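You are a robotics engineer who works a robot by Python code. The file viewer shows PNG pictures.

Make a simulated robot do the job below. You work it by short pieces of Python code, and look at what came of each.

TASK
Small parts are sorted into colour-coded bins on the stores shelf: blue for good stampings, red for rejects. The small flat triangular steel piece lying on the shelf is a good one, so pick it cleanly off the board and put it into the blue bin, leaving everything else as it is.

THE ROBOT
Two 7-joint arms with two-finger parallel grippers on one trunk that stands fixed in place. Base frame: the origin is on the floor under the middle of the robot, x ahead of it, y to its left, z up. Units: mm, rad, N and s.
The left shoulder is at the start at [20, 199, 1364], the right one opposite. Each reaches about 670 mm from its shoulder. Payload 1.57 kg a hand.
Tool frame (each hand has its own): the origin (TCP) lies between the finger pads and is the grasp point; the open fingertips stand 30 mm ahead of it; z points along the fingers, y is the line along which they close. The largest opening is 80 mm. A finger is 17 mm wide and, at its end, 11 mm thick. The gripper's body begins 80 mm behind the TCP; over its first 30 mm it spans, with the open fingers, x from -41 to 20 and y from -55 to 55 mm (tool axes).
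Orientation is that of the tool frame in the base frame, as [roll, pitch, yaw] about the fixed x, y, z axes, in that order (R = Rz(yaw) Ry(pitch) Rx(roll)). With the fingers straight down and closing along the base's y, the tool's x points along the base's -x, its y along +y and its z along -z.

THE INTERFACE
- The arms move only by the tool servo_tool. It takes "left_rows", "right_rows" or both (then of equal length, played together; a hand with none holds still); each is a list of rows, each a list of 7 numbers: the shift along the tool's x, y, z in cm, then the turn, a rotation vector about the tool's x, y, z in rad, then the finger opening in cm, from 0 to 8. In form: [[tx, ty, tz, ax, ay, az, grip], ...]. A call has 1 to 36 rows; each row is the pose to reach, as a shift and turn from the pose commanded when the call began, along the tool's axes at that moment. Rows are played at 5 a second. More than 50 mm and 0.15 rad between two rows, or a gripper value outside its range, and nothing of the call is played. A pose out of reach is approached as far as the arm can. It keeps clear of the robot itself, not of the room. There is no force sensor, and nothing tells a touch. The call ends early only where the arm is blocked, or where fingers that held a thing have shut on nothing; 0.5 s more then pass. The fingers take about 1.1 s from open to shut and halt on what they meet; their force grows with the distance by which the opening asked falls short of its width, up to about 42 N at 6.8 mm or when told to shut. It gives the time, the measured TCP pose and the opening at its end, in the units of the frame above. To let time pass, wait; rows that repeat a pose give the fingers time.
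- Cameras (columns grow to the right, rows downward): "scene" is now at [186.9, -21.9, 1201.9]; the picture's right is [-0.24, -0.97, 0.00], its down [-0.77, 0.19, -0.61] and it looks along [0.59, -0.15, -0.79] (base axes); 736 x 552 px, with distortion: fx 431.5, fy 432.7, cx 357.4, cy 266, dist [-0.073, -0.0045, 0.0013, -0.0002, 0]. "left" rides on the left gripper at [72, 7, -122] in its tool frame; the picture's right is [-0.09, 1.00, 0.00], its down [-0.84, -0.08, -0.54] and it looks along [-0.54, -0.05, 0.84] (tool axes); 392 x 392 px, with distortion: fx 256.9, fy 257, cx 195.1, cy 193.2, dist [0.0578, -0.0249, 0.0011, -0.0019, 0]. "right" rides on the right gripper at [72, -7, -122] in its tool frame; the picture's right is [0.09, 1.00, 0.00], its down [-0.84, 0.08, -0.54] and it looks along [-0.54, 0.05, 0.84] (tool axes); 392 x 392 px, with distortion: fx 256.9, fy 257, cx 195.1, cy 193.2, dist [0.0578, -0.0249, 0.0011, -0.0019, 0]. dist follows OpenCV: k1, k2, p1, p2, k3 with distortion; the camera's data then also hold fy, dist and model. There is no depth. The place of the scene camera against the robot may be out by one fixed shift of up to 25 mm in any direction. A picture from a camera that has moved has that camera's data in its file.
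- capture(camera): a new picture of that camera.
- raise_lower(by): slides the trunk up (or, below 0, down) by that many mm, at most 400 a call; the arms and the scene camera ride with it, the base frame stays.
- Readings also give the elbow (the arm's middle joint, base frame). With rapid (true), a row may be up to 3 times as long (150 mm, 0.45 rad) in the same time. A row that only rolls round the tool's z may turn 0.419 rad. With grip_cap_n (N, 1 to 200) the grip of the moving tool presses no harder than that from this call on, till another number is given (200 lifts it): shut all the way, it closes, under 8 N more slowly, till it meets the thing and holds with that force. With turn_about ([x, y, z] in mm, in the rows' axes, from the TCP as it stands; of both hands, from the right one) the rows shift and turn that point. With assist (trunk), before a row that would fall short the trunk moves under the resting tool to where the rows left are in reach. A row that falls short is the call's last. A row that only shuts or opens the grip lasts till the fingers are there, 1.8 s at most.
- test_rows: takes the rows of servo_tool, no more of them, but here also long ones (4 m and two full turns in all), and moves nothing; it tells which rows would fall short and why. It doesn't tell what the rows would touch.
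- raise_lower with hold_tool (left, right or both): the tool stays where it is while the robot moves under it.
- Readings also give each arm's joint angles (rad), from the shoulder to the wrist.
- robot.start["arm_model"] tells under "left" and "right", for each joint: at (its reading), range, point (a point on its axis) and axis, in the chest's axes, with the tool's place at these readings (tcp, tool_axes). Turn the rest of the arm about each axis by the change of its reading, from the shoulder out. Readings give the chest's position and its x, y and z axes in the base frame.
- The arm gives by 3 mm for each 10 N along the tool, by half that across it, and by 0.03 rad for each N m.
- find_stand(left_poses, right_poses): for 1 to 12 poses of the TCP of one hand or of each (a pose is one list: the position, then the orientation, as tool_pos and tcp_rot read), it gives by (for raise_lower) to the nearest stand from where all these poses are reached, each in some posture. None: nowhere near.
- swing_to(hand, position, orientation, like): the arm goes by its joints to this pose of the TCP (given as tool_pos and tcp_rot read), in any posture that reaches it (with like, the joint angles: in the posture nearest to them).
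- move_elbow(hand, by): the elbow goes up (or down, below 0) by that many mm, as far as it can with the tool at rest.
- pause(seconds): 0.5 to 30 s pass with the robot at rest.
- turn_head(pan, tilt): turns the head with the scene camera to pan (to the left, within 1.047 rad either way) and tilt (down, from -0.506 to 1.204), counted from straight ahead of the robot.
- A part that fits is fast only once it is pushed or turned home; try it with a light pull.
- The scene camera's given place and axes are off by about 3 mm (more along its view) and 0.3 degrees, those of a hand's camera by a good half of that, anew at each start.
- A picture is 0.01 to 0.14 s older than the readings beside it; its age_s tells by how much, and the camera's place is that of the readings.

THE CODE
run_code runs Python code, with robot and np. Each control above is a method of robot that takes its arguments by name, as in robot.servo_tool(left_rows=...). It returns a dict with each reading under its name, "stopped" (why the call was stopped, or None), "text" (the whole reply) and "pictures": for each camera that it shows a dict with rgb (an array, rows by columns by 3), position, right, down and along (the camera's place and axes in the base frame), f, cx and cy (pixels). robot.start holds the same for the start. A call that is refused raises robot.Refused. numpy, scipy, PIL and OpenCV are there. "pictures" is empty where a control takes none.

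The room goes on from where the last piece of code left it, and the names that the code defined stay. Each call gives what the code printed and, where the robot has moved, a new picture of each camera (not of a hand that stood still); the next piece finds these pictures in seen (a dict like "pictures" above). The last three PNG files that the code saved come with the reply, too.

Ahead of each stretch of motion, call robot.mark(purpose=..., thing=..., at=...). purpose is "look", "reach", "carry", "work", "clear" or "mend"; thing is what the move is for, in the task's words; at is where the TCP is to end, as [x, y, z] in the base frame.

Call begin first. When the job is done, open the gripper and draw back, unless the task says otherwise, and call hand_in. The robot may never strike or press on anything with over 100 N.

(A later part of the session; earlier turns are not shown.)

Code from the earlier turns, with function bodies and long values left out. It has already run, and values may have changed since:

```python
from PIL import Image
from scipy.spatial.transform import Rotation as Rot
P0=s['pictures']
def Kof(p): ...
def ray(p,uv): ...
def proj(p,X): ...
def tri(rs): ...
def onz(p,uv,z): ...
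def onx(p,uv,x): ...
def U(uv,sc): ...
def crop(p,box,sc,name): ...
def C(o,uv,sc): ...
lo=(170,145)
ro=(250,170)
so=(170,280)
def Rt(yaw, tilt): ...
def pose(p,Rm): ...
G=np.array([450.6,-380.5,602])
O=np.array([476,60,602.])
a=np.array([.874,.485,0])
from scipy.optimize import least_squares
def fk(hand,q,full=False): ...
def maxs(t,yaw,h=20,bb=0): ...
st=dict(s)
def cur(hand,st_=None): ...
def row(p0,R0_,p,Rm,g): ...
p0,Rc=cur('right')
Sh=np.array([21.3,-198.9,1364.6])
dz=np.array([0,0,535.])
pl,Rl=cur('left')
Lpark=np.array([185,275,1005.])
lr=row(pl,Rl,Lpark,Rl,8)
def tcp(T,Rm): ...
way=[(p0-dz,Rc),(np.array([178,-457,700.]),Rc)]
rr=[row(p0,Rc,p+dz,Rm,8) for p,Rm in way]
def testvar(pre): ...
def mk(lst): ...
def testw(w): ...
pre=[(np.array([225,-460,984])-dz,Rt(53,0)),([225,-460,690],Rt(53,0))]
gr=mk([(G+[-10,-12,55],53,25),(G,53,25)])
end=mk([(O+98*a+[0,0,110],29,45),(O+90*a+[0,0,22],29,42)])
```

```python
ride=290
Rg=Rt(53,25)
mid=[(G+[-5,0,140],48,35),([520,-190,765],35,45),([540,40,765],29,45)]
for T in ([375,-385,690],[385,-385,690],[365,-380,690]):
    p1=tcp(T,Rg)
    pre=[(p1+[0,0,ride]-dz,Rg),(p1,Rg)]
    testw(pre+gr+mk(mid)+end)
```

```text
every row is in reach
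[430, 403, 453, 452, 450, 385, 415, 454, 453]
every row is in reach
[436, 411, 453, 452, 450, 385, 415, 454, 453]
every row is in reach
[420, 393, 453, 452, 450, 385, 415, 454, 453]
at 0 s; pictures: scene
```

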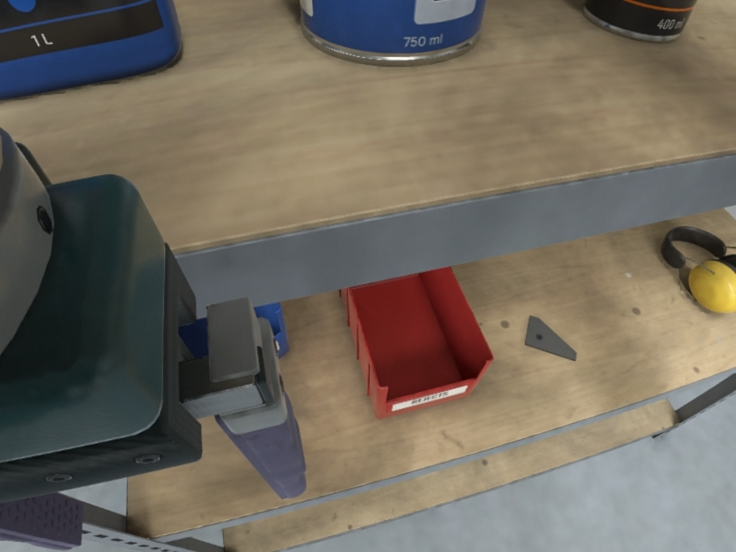

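```python
from scipy.spatial.transform import Slerp
from scipy.interpolate import PchipInterpolator
def path_rows(hand,wps,g,step=35,astep=0.11,start=None,nmin=2,g0=None,ease=True):
    p0,Rc=start or cur(hand)
    ps=[p0]+[np.array(p,float) for p,_ in wps]; Rs=[Rc]+[Rm for _,Rm in wps]
    d=[max(np.linalg.norm(ps[i+1]-ps[i])/step,Rot.from_matrix(Rs[i].T@Rs[i+1]).magnitude()/astep,1e-3) for i in range(len(wps))]
    u=np.r_[0,np.cumsum(d)]; n=max(nmin,int(np.ceil(u[-1]))+(1 if ease else 0))
    w=np.ones(n)
    if ease and n>2: w[0]=w[-1]=.5
    us=np.minimum(np.cumsum(w)/w.sum()*u[-1],u[-1])
    f=PchipInterpolator(u,np.array(ps)); sl=Slerp(u,Rot.from_matrix(np.array(Rs)))
    return [row(p0,Rc,f(x),sl(x).as_matrix(),g) for x in us]
def upd(r):
    st.update({k:v for k,v in r.items() if k!='pictures'}); print(r['text']); return r
robot.mark(purpose='clear',thing='stores shelf',at=Lpark.tolist())
r=upd(robot.servo_tool(left_rows=path_rows('left',[(Lpark,Rl)],8)))
if r['stopped'] is None and r['left_tool_pos'][0]<200 and r['left_elbow'][0]<220:
    robot.mark(purpose='reach',thing='triangular steel piece',at=[178,-457,694])
    r=upd(robot.raise_lower(by=float(694-st['right_tool_pos'][2])))
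```

```text
time: 2.3
left_tool_pos: [183.7, 276.0, 1004.7]
left_tcp_rot: [-3.139, 0.0, 3.14]
left_finger_gap: 80.0
left_joint angles: [0.463, 1.398, -1.176, 2.302, 0.946, -1.185, 0.991]
left_elbow: [58.6, 429.0, 1308.1]
right_tool_pos: [177.9, -456.8, 983.9]
right_tcp_rot: [3.141, -0.001, -3.142]
right_finger_gap: 79.8
right_joint angles: [-0.534, 0.895, 0.452, 1.674, 0.981, -1.463, -0.194]
right_elbow: [-32.5, -391.7, 1229.1]
left joints allow a turn about the tool's z of: [4.014, -2.094]
trunk travel left (down, up): [-739.0, 501.0]
chest position: [0.2, -0.0, 1364.5]
chest axes: [[1.0, 0.0, 0.0], [0.0, 1.0, 0.0], [0.0, 0.0, 1.0]]
head pan, tilt: [-0.246, 0.918]
time: 6.3
left_tool_pos: [184.5, 274.8, 716.3]
left_tcp_rot: [-3.141, 0.0, 3.14]
left_finger_gap: 80.0
left_joint angles: [0.449, 1.395, -1.157, 2.304, 0.946, -1.194, 0.991]
left_elbow: [56.9, 428.5, 1021.1]
right_tool_pos: [177.6, -456.5, 694.7]
right_tcp_rot: [3.141, -0.001, -3.142]
right_finger_gap: 79.8
right_joint angles: [-0.534, 0.892, 0.456, 1.676, 0.981, -1.466, -0.195]
right_elbow: [-33.0, -392.4, 942.4]
trunk travel left (down, up): [-449.0, 791.0]
chest position: [-0.1, -0.3, 1076.1]
chest axes: [[1.0, 0.0, 0.0], [0.0, 1.0, 0.0], [0.0, 0.0, 1.0]]
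head pan, tilt: [-0.246, 0.918]
at 6 s; pictures: scene, right, left
```

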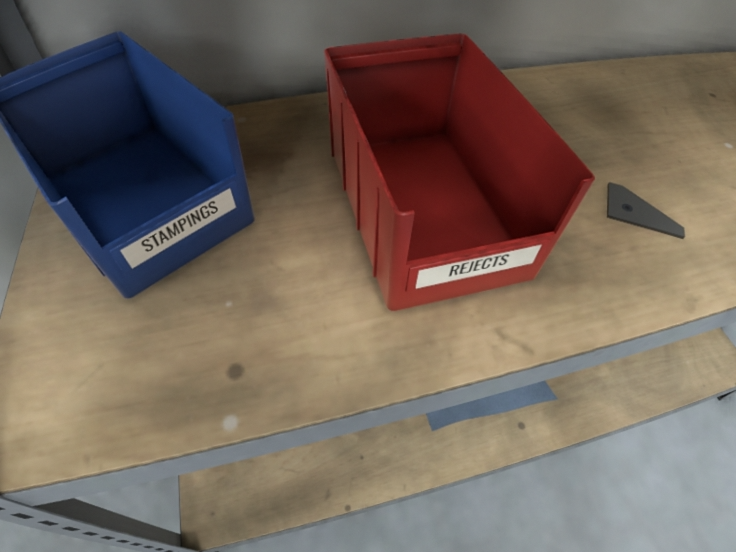

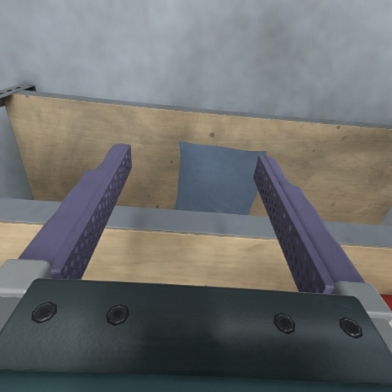

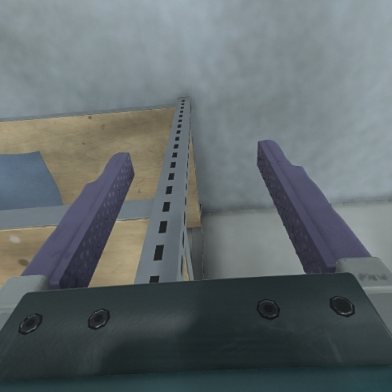

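```python
P1=dict(seen)
p1=tcp([385,-390,685],Rg)
rows=path_rows('right',[(p1,Rg)],7.6)
t=robot.test_rows(right_rows=rows);print(len(rows),t['text'])
robot.mark(purpose='reach',thing='triangular steel piece',at=p1.tolist())
r=upd(robot.servo_tool(right_rows=rows))
crop(P1['scene'],(0,20,300,320),4,'c1.png')
```

```text
11 every row is in reach
time: 8.9
left_tool_pos: [185.4, 276.5, 715.1]
left_tcp_rot: [-3.141, 0.0, 3.14]
left_finger_gap: 80.0
left_joint angles: [0.447, 1.393, -1.159, 2.302, 0.942, -1.192, 0.991]
left_elbow: [56.9, 428.5, 1021.1]
right_tool_pos: [378.9, -400.4, 710.8]
right_tcp_rot: [3.138, 0.438, -2.213]
right_finger_gap: 76.0
right_joint angles: [0.571, 0.782, -0.155, 0.791, 1.175, -1.389, -1.426]
right_elbow: [135.0, -363.9, 947.0]
right joints allow a turn about the tool's z of: [4.538, -1.571]
trunk travel left (down, up): [-449.0, 791.0]
chest position: [0.0, -0.3, 1076.1]
chest axes: [[1.0, 0.0, 0.0002], [0.0, 1.0, 0.0001], [-0.0002, -0.0001, 1.0]]
head pan, tilt: [-0.246, 0.918]
at 9 s; pictures: scene, right, c1.png
```

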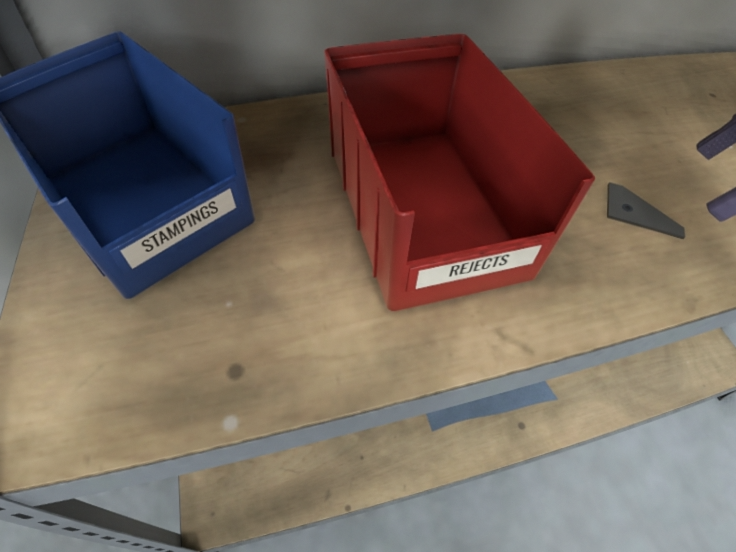

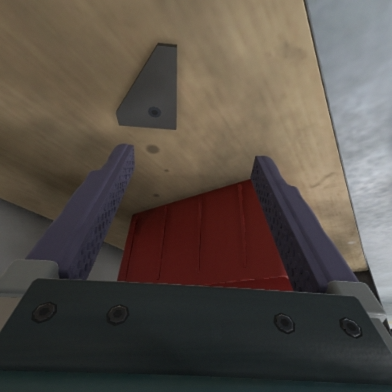

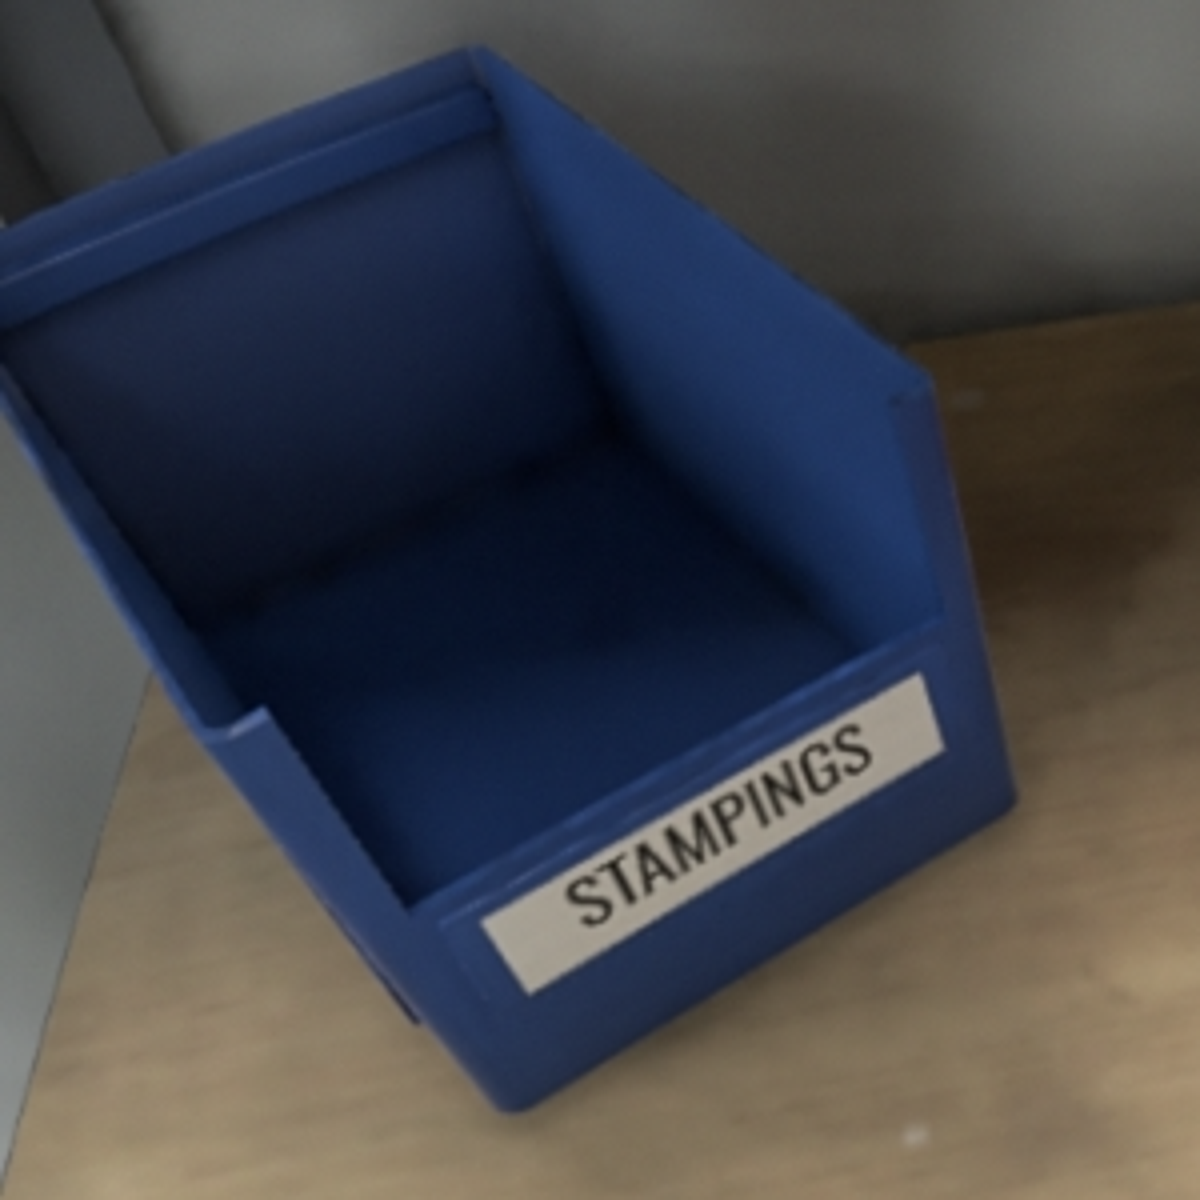

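```python
P2=dict(seen); st2=dict(st)
crop(P2['right'],(90,30,230,180),8,'c1.png')
crop(P2['scene'],(590,105,736,250),8,'c2.png')
im=Image.fromarray(P2['right']['rgb']);im.resize((1176,1176),Image.LANCZOS).save('c3.png')
print({k:v for k,v in P2['right'].items() if k!='rgb'})
print({k:v for k,v in P2['scene'].items() if k!='rgb'})
```

```text
{'position': array([ 314.3, -495.5,  791.7]), 'right': array([-0.8483,  0.5282, -0.036 ]), 'down': array([0.2559, 0.4686, 0.8454]), 'along': array([ 0.4635,  0.708 , -0.5328]), 'f': 256.9, 'cx': 195.1, 'cy': 193.2, 'fy': 257.0, 'dist': array([ 0.0578, -0.0249,  0.0011, -0.0019,  0.    ]), 'model': 'radial', 'age_s': 0.022}
{'position': array([187.1, -21.8, 913.1]), 'right': array([-2.434e-01, -9.699e-01, -1.000e-04]), 'down': array([-0.7701,  0.1933, -0.608 ]), 'along': array([ 0.5897, -0.1479, -0.794 ]), 'f': 431.5, 'cx': 357.4, 'cy': 266.0, 'fy': 432.7, 'dist': array([-0.073 , -0.0045,  0.0013, -0.0002,  0.    ]), 'model': 'radial', 'age_s': 0.044}
at 9 s; pictures: c1.png, c2.png, c3.png
```

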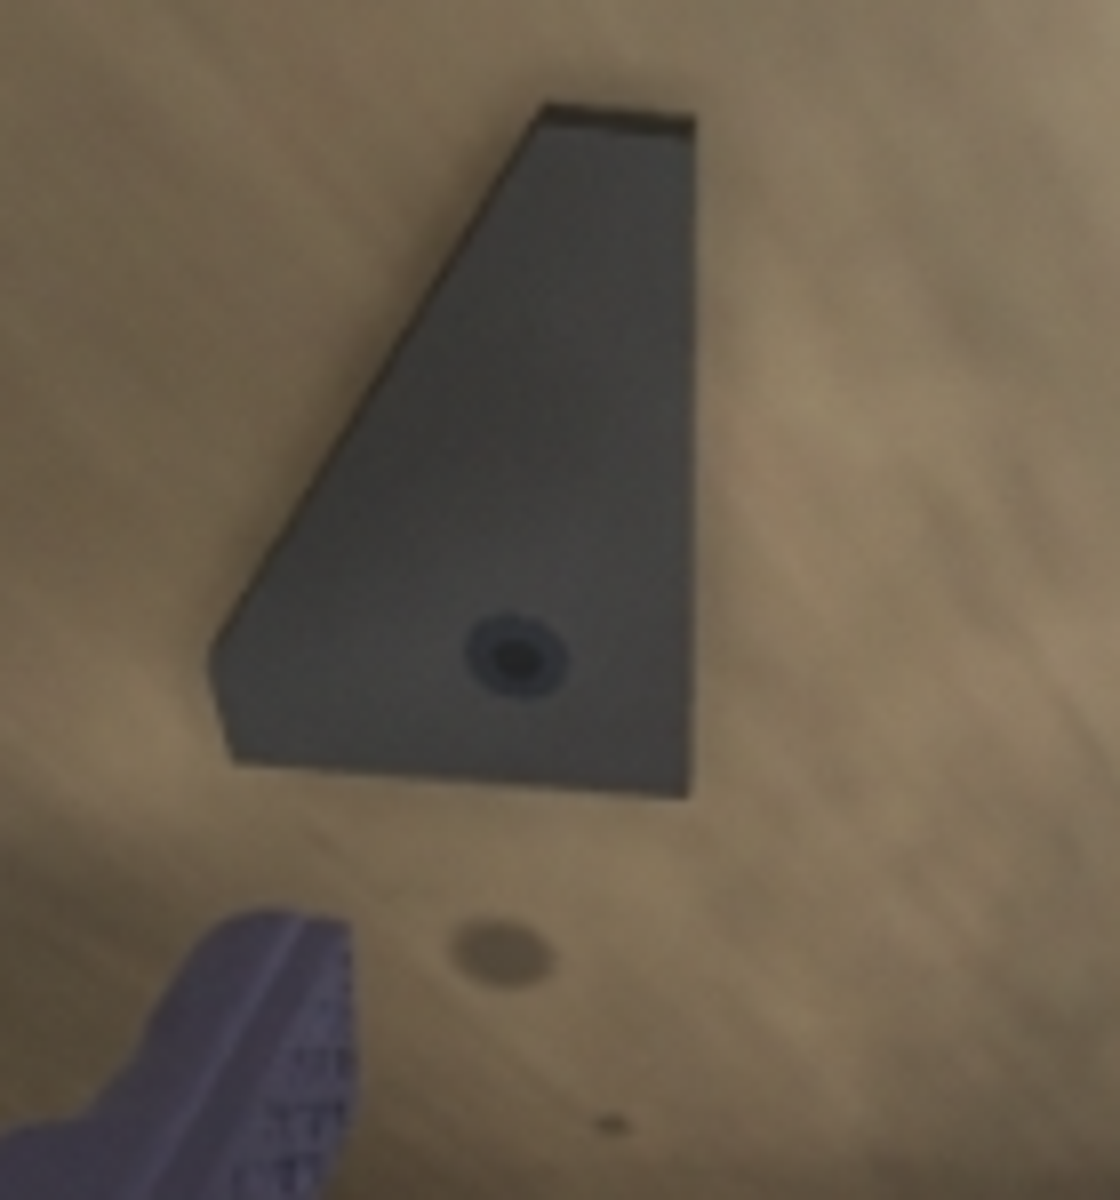

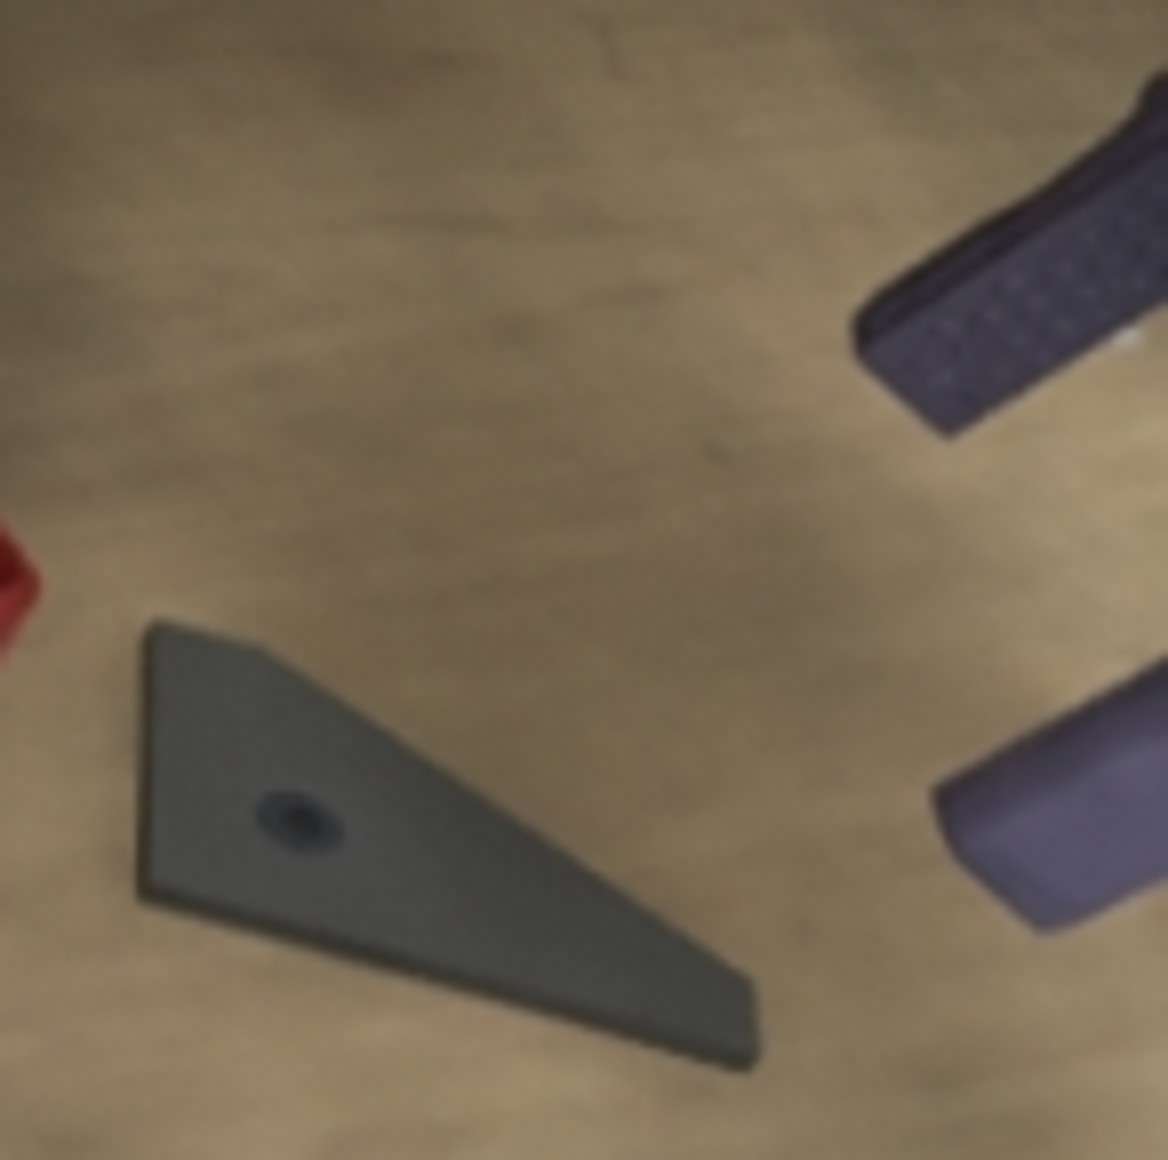

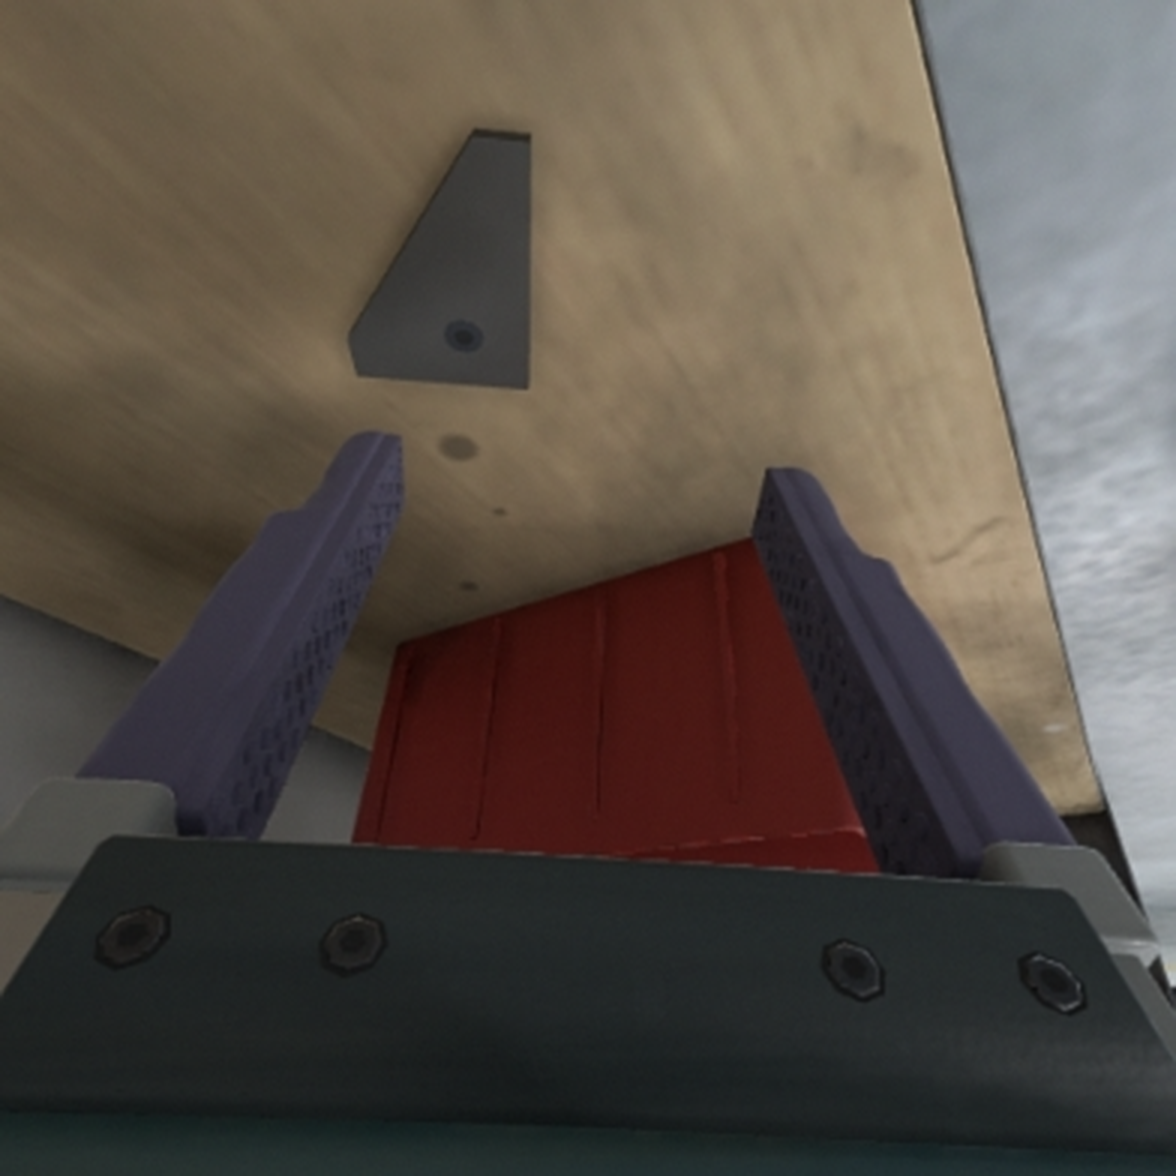

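```python
views={'S0':('scene',P0['scene']),'R0':('right',P0['right']),'L0':('left',P0['left']),'S1':('scene',P2['scene']),'R2':('right',P2['right'])}
obs=[]
def add(v,o,sc,d):
    for k,uv in d.items(): obs.append((v,k,np.array(C(o,uv,sc))))
add('S0',(490,290),8,{'hole':(395,377),'A':(283,428),'B1':(321,202),'B2':(394,227),'C1':(694,502),'C2':(690,560),'knot':(120,274)})
add('R0',(180,165),14,{'hole':(481,464),'A':(650,448),'B1':(417,660),'B2':(360,606),'C1':(236,228),'C2':(298,175),'knot':(684,644)})
add('L0',(0,0),3,{'hole':(87,520),'knot':(158,553),'k2':(594,378),'w1':(599,322),'w2':(602,460),'redFR':(165,511),'redBL':(460,750)})
add('S1',(590,105),8,{'hole':(301,822),'A':(148,882),'B1':(156,618),'B2':(260,647),'C1':(755,980),'C2':(760,1055),'redFR':(40,580),'w3':(1125,335)})
add('S1',(0,0),1,{'k2':(235.3,371.3),'w1':(230.3,423),'redBL':(326,49)})
add('S0',(0,0),2,{'w3':(1256,550),'redFR':(987,715)})
add('R0',(0,0),3,{'w3':(357,644),'k3':(731,647),'k4':(765,694)})
add('R2',(0,0),3,{'k4':(468,586)})
add('R2',(90,30),8,{'hole':(517,657),'A':(691,800),'B1':(233,762),'B2':(208,665),'C1':(538,122),'C2':(697,139),'knot':(502,953),'k3':(611,1124)})
add('S1',(0,20),4,{'w2':(915,1135),'lipR':(942,618),'lipL':(411,908),'topLin':(266,708),'topRin':(892,402),'labTL':(481,921),'labBL':(529,996),'labTR':(919,672),'labBR':(945,749)})
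add('L0',lo,8,{'lipR':(178,450),'lipL':(552,235),'topLin':(580,340),'topRin':(170,565),'labBR':(198,368),'labTR':(203,409),'labBL':(500,192),'labTL':(513,232)})
add('R0',ro,8,{'lipR':(1040,655),'labBR':(1010,568),'labTR':(1057,626)})
add('S0',so,8,{'lipR':(886,418),'topRin':(850,262)})
# finger pad corners (tool frame)
fixed={}
pt,Rq=cur('right',st2)
for k,v in {'f1':(8.0,-38,29.5),'f2':(-8.0,-38,29.5),'f3':(8.0,38,29.5),'f4':(-8.0,38,29.5)}.items(): fixed[k]=pt+Rq@np.array(v)
add('S1',(590,105),8,{'f1':(950,438),'f2':(858,355),'f4':(933,795)})
add('R2',(0,0),3,{'f1':(401,436),'f3':(767,468),'f2':(404,503),'f4':(752,533)})
def corr(p,e):
    Rm=np.array([p['right'],p['down'],p['along']]).T
    q=dict(p);q['position']=np.array(p['position'])+Rm@e[:3]
    Rm=Rm@Rot.from_rotvec(e[3:]).as_matrix();q['right'],q['down'],q['along']=Rm.T
    return q
def bundle():
    names=sorted({k for _,k,_ in obs if k not in fixed})
    X0=[tri([ray(views[v][1],uv) for v,k,uv in obs if k==n])[0] for n in names]
    cams=['scene','right','left'];vs=list(views)
    def unpack(x):
        E=dict(zip(cams,x[:18].reshape(3,6)));V=dict(zip(vs,x[18:18+6*len(vs)].reshape(-1,6)))
        X=dict(zip(names,x[18+6*len(vs):-2].reshape(-1,3)));X.update(fixed);return E,V,X,x[-2],x[-1]
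    def res(x):
        E,V,X,zb,th=unpack(x);cv={v:corr(views[v][1],E[views[v][0]]+V[v]) for v in vs}
        r=[(proj(cv[v],X[k])[0]-uv)/(1.0 if k in fixed else .4) for v,k,uv in obs]
        r+=[E['scene']/([12]*3+[.005]*3),E['right']/([1.7]*3+[.003]*3),E['left']/([1.7]*3+[.003]*3)]
        r+=[V[v]/([.5]*3+[.001]*3) for v in vs]
        r+=[np.array([(X[k][2]-zb)/.2 for k in ('knot','k2','k3','k4','w1','w2','w3')]),np.array([(X[k][2]-zb-th)/.2 for k in ('hole','A','B1','B2','C1','C2')]),np.array([(th-3.9)/.5])]
        return np.concatenate(r)
    x0=np.r_[np.zeros(18+6*len(vs)),np.ravel(X0),599,4]
    o=least_squares(res,x0,x_scale='jac',loss='soft_l1');cov=np.linalg.pinv(o.jac.T@o.jac)
    print('cost',o.cost,'sd zb',cov[-2,-2]**.5)
    return unpack(o.x)
E,V,X,zb,th=bundle()
np.set_printoptions(suppress=True,precision=3)
print(E,zb,th)
for k,v in X.items(): print(k,v.round(1))
```

```text
cost 26.061873763872388 sd zb 0.7035481710556366
{'scene': array([ 1.717, -9.362, -0.986,  0.001,  0.001,  0.001]), 'right': array([-0.699, -2.723, -0.421, -0.001,  0.001,  0.001]), 'left': array([ 0.507,  0.709, -0.469, -0.002,  0.001, -0.002])} 598.2282727050194 4.111656964102642
A [ 431.1 -357.4  602.3]
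B1 [ 476.2 -389.9  602.3]
B2 [ 467.5 -401.8  602.3]
C1 [ 395.7 -430.1  602.4]
C2 [ 384.5 -421.7  602.4]
hole [ 435.7 -385.2  602.4]
k2 [354.1  34.9 598.2]
k3 [ 483.8 -305.5  598.2]
k4 [ 532.2 -266.1  598.2]
knot [ 473.1 -344.1  598.2]
labBL [448.4 106.6 636.2]
labBR [500.2  14.8 635.8]
labTL [449.4 106.9 659.6]
labTR [501.4  15.5 658.7]
lipL [446.2 115.8 670. ]
lipR [508.3   8.1 667.1]
redBL [602.7 -96.8 723.3]
redFR [ 376.2 -244.3  722.3]
topLin [445.1 116.1 724.5]
topRin [506.    6.  723.8]
w1 [313.5  42.1 598.2]
w2 [420.3  35.7 598.2]
w3 [ 506.8 -611.5  598.2]
f1 [ 412.4 -418.8  680.6]
f2 [ 421.1 -407.2  687.4]
f3 [ 351.5 -373.4  680.8]
f4 [ 360.2 -361.8  687.6]
at 9 s; pictures: none, as the robot has not moved
```

```python
robot.mark(purpose='reach',thing='triangular steel piece',at=p1.tolist())
r=upd(robot.raise_lower(by=float(832-st['chest position'][2]),hold_tool='right'))
robot.mark(purpose='look',thing='triangular steel piece',at=p1.tolist())
r=upd(robot.turn_head(pan=-0.8,tilt=0.0))
```

```text
time: 13.2
left_tool_pos: [184.8, 275.2, 470.6]
left_tcp_rot: [-3.141, 0.0, 3.14]
left_finger_gap: 80.0
left_joint angles: [0.45, 1.395, -1.159, 2.306, 0.946, -1.194, 0.993]
left_elbow: [57.2, 430.1, 776.5]
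right_tool_pos: [378.0, -399.9, 710.4]
right_tcp_rot: [3.14, 0.436, -2.214]
right_finger_gap: 76.0
right_joint angles: [1.051, 0.99, -0.194, 1.15, 1.253, -2.011, -0.997]
right_elbow: [149.9, -396.9, 784.5]
trunk travel left (down, up): [-205.0, 1035.0]
chest position: [0.3, -0.3, 830.4]
chest axes: [[1.0, 0.0, 0.0], [0.0, 1.0, 0.0], [0.0, 0.0, 1.0]]
head pan, tilt: [-0.246, 0.918]
time: 14.8
left_tool_pos: [184.7, 275.2, 470.5]
left_tcp_rot: [-3.141, 0.0, 3.14]
left_finger_gap: 80.0
left_joint angles: [0.45, 1.395, -1.159, 2.306, 0.946, -1.194, 0.993]
left_elbow: [57.2, 430.1, 776.5]
right_tool_pos: [378.0, -399.9, 710.1]
right_tcp_rot: [3.141, 0.436, -2.214]
right_finger_gap: 76.0
right_joint angles: [1.051, 0.99, -0.194, 1.15, 1.253, -2.011, -0.997]
right_elbow: [148.1, -398.0, 783.3]
trunk travel left (down, up): [-205.0, 1035.0]
chest position: [0.3, -0.3, 830.3]
chest axes: [[1.0, 0.0, 0.0], [0.0, 1.0, 0.0], [0.0, 0.0, 1.0]]
head pan, tilt: [-0.799, 0.0]
at 15 s; pictures: scene, left
```

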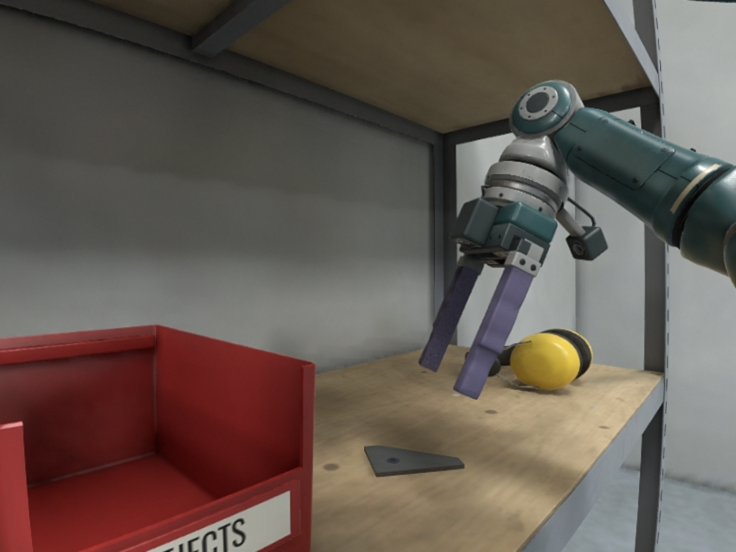

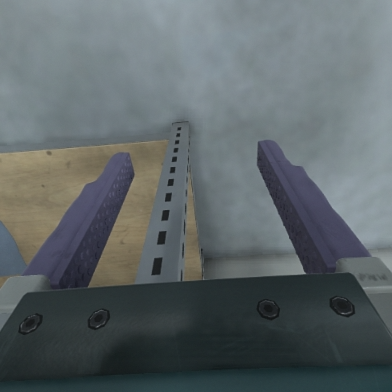

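```python
P3=dict(seen);st3=dict(st)
print({k:v for k,v in P3['scene'].items() if k!='rgb'})
crop(P3['scene'],(400,130,640,410),4,'c1.png')
crop(P3['scene'],(315,340,515,490),6,'c2.png')
```

```text
{'position': array([180. , -82.5, 769.4]), 'right': array([-0.717, -0.697,  0.   ]), 'down': array([ 0., -0., -1.]), 'along': array([ 0.697, -0.717,  0.001]), 'f': 431.5, 'cx': 357.4, 'cy': 266.0, 'fy': 432.7, 'dist': array([-0.073, -0.004,  0.001, -0.   ,  0.   ]), 'model': 'radial', 'age_s': 0.029}
at 15 s; pictures: c1.png, c2.png
```

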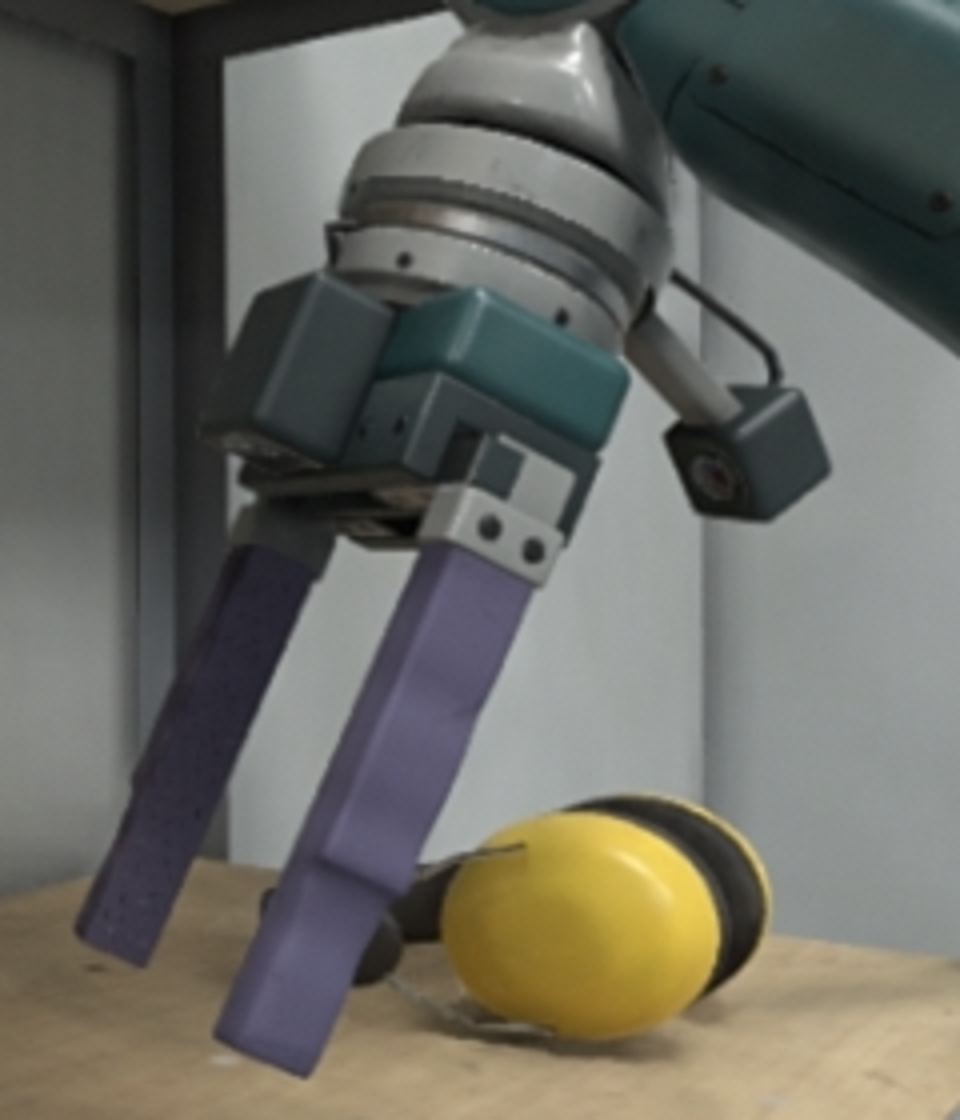

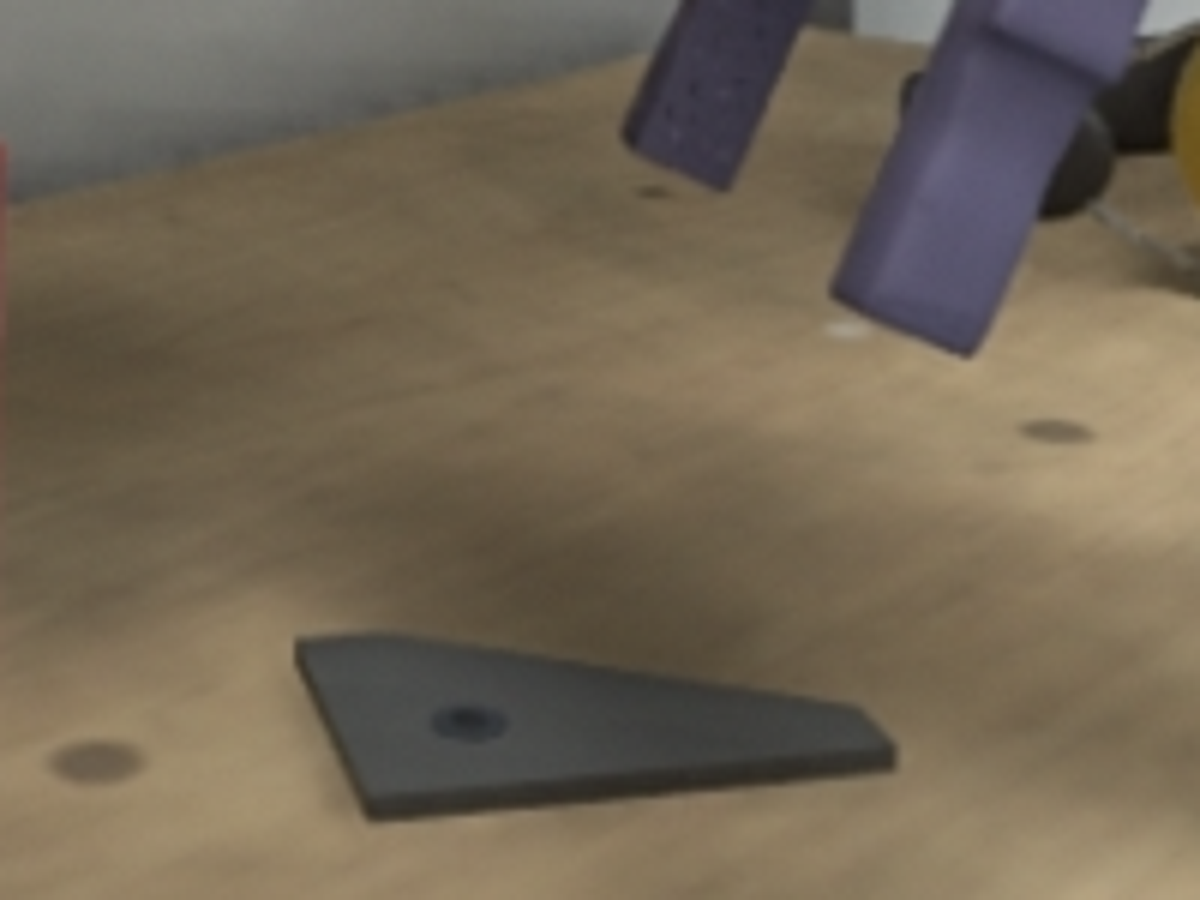

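```python
views['S3']=('scene',P3['scene'])
add('S3',(315,340),6,{'hole':(469,723),'A':(372,797),'B1':(297,638),'B2':(388,631),'C1':(862,707),'C2':(896,746),'knot':(97,762),'w3':(848,329),'g1':(728,193),'g2':(628,149),'g3':(972,359),'g4':(829,294)})
pt,Rq=cur('right',st3)
for k,v in {'g1':(8.0,-38,29.5),'g2':(-8.0,-38,29.5),'g3':(8.0,38,29.5),'g4':(-8.0,38,29.5)}.items(): fixed[k]=pt+Rq@np.array(v)
E,V,X,zb,th=bundle()
print(E,V['S3'],zb,th)
for k in ('A','B1','B2','C1','C2','lipL','lipR','topLin','topRin','labTL','labTR'): print(k,X[k].round(1))
S3=corr(P3['scene'],E['scene']+V['S3'])
def ontool(p,uv,y,pt,Rq):
    o,d=ray(p,uv);o=Rq.T@(o-pt);d=Rq.T@d
    return (o+d*(y-o[1])/d[1]).round(1)
for n,uv,y in [('g1',(728,193),-38),('g2',(628,149),-38),('g3',(972,359),38),('g4',(829,294),38)]: print(n,ontool(S3,C((315,340),uv,6),y,pt,Rq))
for n,uv,y in [('cam',(765,522),5),('cam',(832,470),5),('cam',(803,390),5),('cam',(703,517),-18),('cam',(665,435),-18),('block',(542,588),55),('body',(570,540),40),('body',(600,460),40),('body',(630,375),40),('step',(408,893),55),('ring',(668,250),0)]: print(n,ontool(S3,C((400,130),uv,4),y,pt,Rq))
o_,d_=ray(S3,C((315,340),(372,822),6));print('A bottom z',(o_+d_*np.linalg.norm(X['A'][:2]-o_[:2])/np.linalg.norm(d_[:2]))[2])
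```

```text
cost 63.52129727516396 sd zb 0.6609516826861774
{'scene': array([-4.203, -9.247,  0.469,  0.001,  0.008,  0.003]), 'right': array([-0.185, -2.565, -1.521, -0.   ,  0.   ,  0.003]), 'left': array([ 2.398,  1.002, -0.45 , -0.003,  0.001,  0.   ])} [-2.865  0.06   3.991 -0.    -0.001  0.   ] 597.2929196089167 3.986328299462901
A [ 431.2 -356.9  601.2]
B1 [ 476.5 -389.9  601.3]
B2 [ 467.5 -401.9  601.3]
C1 [ 395.2 -430.1  601.3]
C2 [ 384.  -421.6  601.3]
lipL [448.4 117.7 668.2]
lipR [509.6   9.5 665.8]
topLin [447.2 118.1 722.9]
topRin [507.8   7.7 722.2]
labTL [451.6 108.7 657.8]
labTR [502.7  17.  657.5]
g1 [  7.3 -38.   28.7]
g2 [-10.5 -38.   28.6]
g3 [13.7 38.  29.4]
g4 [-7.8 38.  29. ]
cam [  82.8    5.  -119.8]
cam [  94.1    5.  -138.1]
cam [  79.7    5.  -151.2]
cam [  83.1  -18.  -121.7]
cam [  65.8  -18.  -134.8]
block [  9.1  55.  -71.2]
body [ 19.4  40.  -85.8]
body [  18.9   40.  -102.8]
body [  18.1   40.  -120.8]
step [  7.9  55.  -10.1]
ring [  38.5    0.  -166.4]
A bottom z 597.358589586672
at 15 s; pictures: none, as the robot has not moved
```

```python
obs=[o for o in obs if o[1]!='g3']
def cc(cam,p,E,v=0):
    q=corr(p,E[cam]+v)
    if cam=='scene': q['position']=q['position']+E['shift']
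    return q
def bundle(show=False):
    names=sorted({k for _,k,_ in obs if k not in fixed})
    X0=[tri([ray(views[v][1],uv) for v,k,uv in obs if k==n])[0] for n in names]
    cams=['scene','right','left'];vs=list(views)
    def unpack(x):
        E=dict(zip(cams,x[:18].reshape(3,6)));V=dict(zip(vs,x[18:18+6*len(vs)].reshape(-1,6)));E['shift']=x[-5:-2]
        X=dict(zip(names,x[18+6*len(vs):-5].reshape(-1,3)));X.update(fixed);return E,V,X,x[-2],x[-1]
    def res(x):
        E,V,X,zb,th=unpack(x);cv={v:cc(*views[v],E,V[v]) for v in vs}
        r=[(proj(cv[v],X[k])[0]-uv)/(1.0 if k in fixed else .4) for v,k,uv in obs]
        r+=[E['shift']/12,E['scene']/([3]*3+[.005]*3),E['right']/([1.7]*3+[.003]*3),E['left']/([1.7]*3+[.003]*3)]
        r+=[V[v]/([.5]*3+[.001]*3) for v in vs]
        r+=[np.array([(X[k][2]-zb)/.2 for k in ('knot','k2','k3','k4','w1','w2','w3')]),np.array([(X[k][2]-zb-th)/.2 for k in ('hole','A','B1','B2','C1','C2')]),np.array([(th-3.9)/.5])]
        return np.concatenate(r)
    x0=np.r_[np.zeros(18+6*len(vs)),np.ravel(X0),0,0,0,599,4]
    o=least_squares(res,x0,x_scale='jac',loss='soft_l1');cov=np.linalg.pinv(o.jac.T@o.jac)
    print('cost',o.cost,'sd zb',cov[-2,-2]**.5)
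    if show: print([(v,k,o.fun[2*i:2*i+2].round(1)) for i,(v,k,_) in enumerate(obs) if np.abs(o.fun[2*i:2*i+2]).max()>1.5])
    return unpack(o.x)
E,V,X,zb,th=bundle(True)
print(E,V['S3'],zb,th)
for k in ('A','B1','B2','C1','C2','lipL','lipR','topLin','topRin','labTL','labTR'): print(k,X[k].round(1))
```

```text
cost 32.86660585745179 sd zb 0.5784819540066373
[('R0', 'C1', array([0.4, 1.6])), ('L0', 'redFR', array([-1.9,  0.3])), ('L0', 'redBL', array([-3. ,  0.2])), ('S1', 'w3', array([-3.2, -2.6])), ('L0', 'topRin', array([ 0.1, -1.8])), ('R0', 'lipR', array([-0.5,  1.6])), ('S1', 'f4', array([ 0. , -1.8])), ('S3', 'g2', array([2.1, 1.1]))]
{'scene': array([-2.606,  3.477,  1.873,  0.   ,  0.002,  0.002]), 'right': array([-0.566, -2.656, -0.701, -0.   ,  0.001,  0.002]), 'left': array([ 0.707,  0.879, -0.493, -0.002,  0.001, -0.001]), 'shift': array([ 7.879, -5.575, 10.379])} [-0.122 -0.058  0.082  0.     0.     0.   ] 597.829685262111 4.158912298043821
A [ 430.8 -357.5  602. ]
B1 [ 476.  -390.1  602. ]
B2 [ 467.1 -402.1  602. ]
C1 [ 395.3 -430.2  602. ]
C2 [ 384.2 -421.8  602. ]
lipL [446.7 116.  669.9]
lipR [508.6   8.2 666.8]
topLin [445.6 116.3 724.4]
topRin [506.4   6.1 723.5]
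labTL [450.  107.1 659.4]
labTR [501.8  15.6 658.4]
at 15 s; pictures: none, as the robot has not moved
```

```python
yaw=54.1;tg=27
Rg=Rt(yaw,tg)
ev=np.array([np.cos(np.radians(yaw)),np.sin(np.radians(yaw)),0])
M=(X['A']+X['B1'])/2-11*ev; M[2]=zb
def tcpc(corner,Rm): return np.array(corner,float)-Rm@np.array([8.5,0,30])
pg=tcpc(M,Rg); ppre=pg+[0,0,14]
O=np.array([477,61.5,601.]);a=np.array([np.cos(np.radians(29.4)),np.sin(np.radians(29.4)),0]);b=np.array([-a[1],a[0],0])
def mkc(lst): return [(tcpc(T,Rt(y,t)),Rt(y,t)) for T,y,t in lst]
pc,Rc=cur('right')
w=[(ppre,Rg),(pg,Rg),(pg+[0,0,30],Rg)]+mkc([(M+[0,0,155],45,38),([520,-190,765],35,45),([540,50,765],29.4,46),(O+92*a+[0,0,105],29.4,46),(O+83*a+[0,0,18],29.4,42)])
print(robot.test_rows(right_rows=[row(pc,Rc,p,Rm,7.6) for p,Rm in w])['text'])
rows=path_rows('right',[(ppre+[-8,-3,25],Rg),(ppre,Rg)],7.6,step=22)
print(pg,len(rows),robot.test_rows(right_rows=rows)['text'])
robot.mark(purpose='reach',thing='triangular steel piece',at=pg.tolist())
r=upd(robot.servo_tool(right_rows=rows))
print(ppre,pose(ppre,Rg))
```

```text
every row is in reach
[ 443.394 -387.65   628.419] 6 every row is in reach
time: 16.4
left_tool_pos: [184.6, 275.1, 470.5]
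left_tcp_rot: [-3.141, 0.0, 3.14]
left_finger_gap: 80.0
left_joint angles: [0.45, 1.396, -1.157, 2.307, 0.948, -1.196, 0.993]
left_elbow: [57.2, 430.1, 776.5]
right_tool_pos: [443.0, -388.9, 644.1]
right_tcp_rot: [-3.138, 0.468, -2.199]
right_finger_gap: 76.0
right_joint angles: [1.208, 0.787, -0.398, 0.665, 1.126, -1.721, -1.258]
right_elbow: [192.3, -360.3, 791.7]
right joints allow a turn about the tool's z of: [4.363, -1.745]
trunk travel left (down, up): [-205.0, 1035.0]
chest position: [-0.1, 0.8, 829.8]
chest axes: [[1.0, 0.0, 0.0], [0.0, 1.0, -0.0001], [0.0, 0.0001, 1.0]]
head pan, tilt: [-0.799, 0.0]
[ 443.394 -387.65   642.419] [443.39386340160377, -387.6496599291766, 642.4188002355481, -3.141592653589793, 0.47123889803846897, -2.197369528260861]
at 16 s; pictures: scene, right
```

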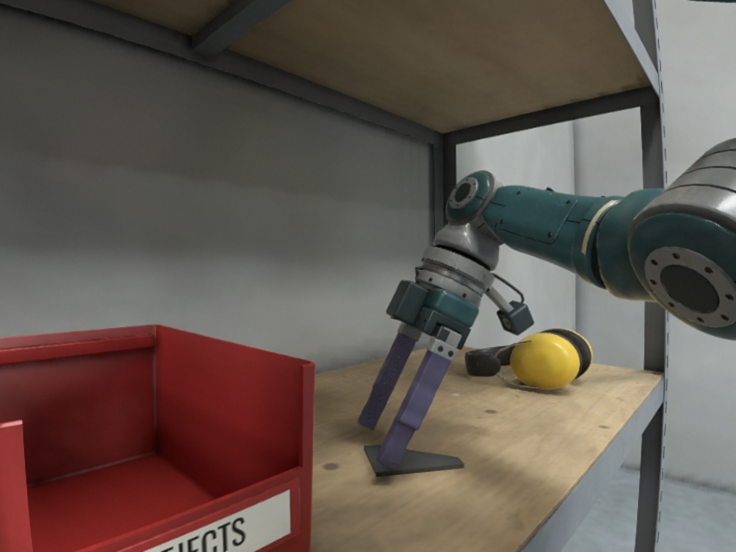

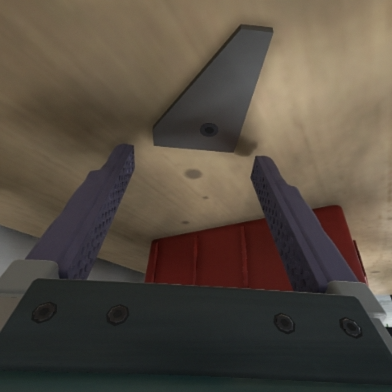

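```python
rr_=robot.capture(camera='right');rs_=robot.capture(camera='scene')
print(rr_['text']);print(rs_.get('right_tool_pos'),rs_.get('right_tcp_rot'))
P4={'right':rr_['pictures']['right'],'scene':rs_['pictures']['scene']};st4=dict(st)
print(P4['right']['position'],seen['right']['position'])
crop(P4['right'],(110,15,290,195),6,'c1.png')
crop(P4['scene'],(315,390,475,490),8,'c2.png')
```

```text
taken
None None
[ 377.9 -486.4  721.4] [ 377.9 -486.4  721.4]
at 16 s; pictures: c1.png, c2.png
```

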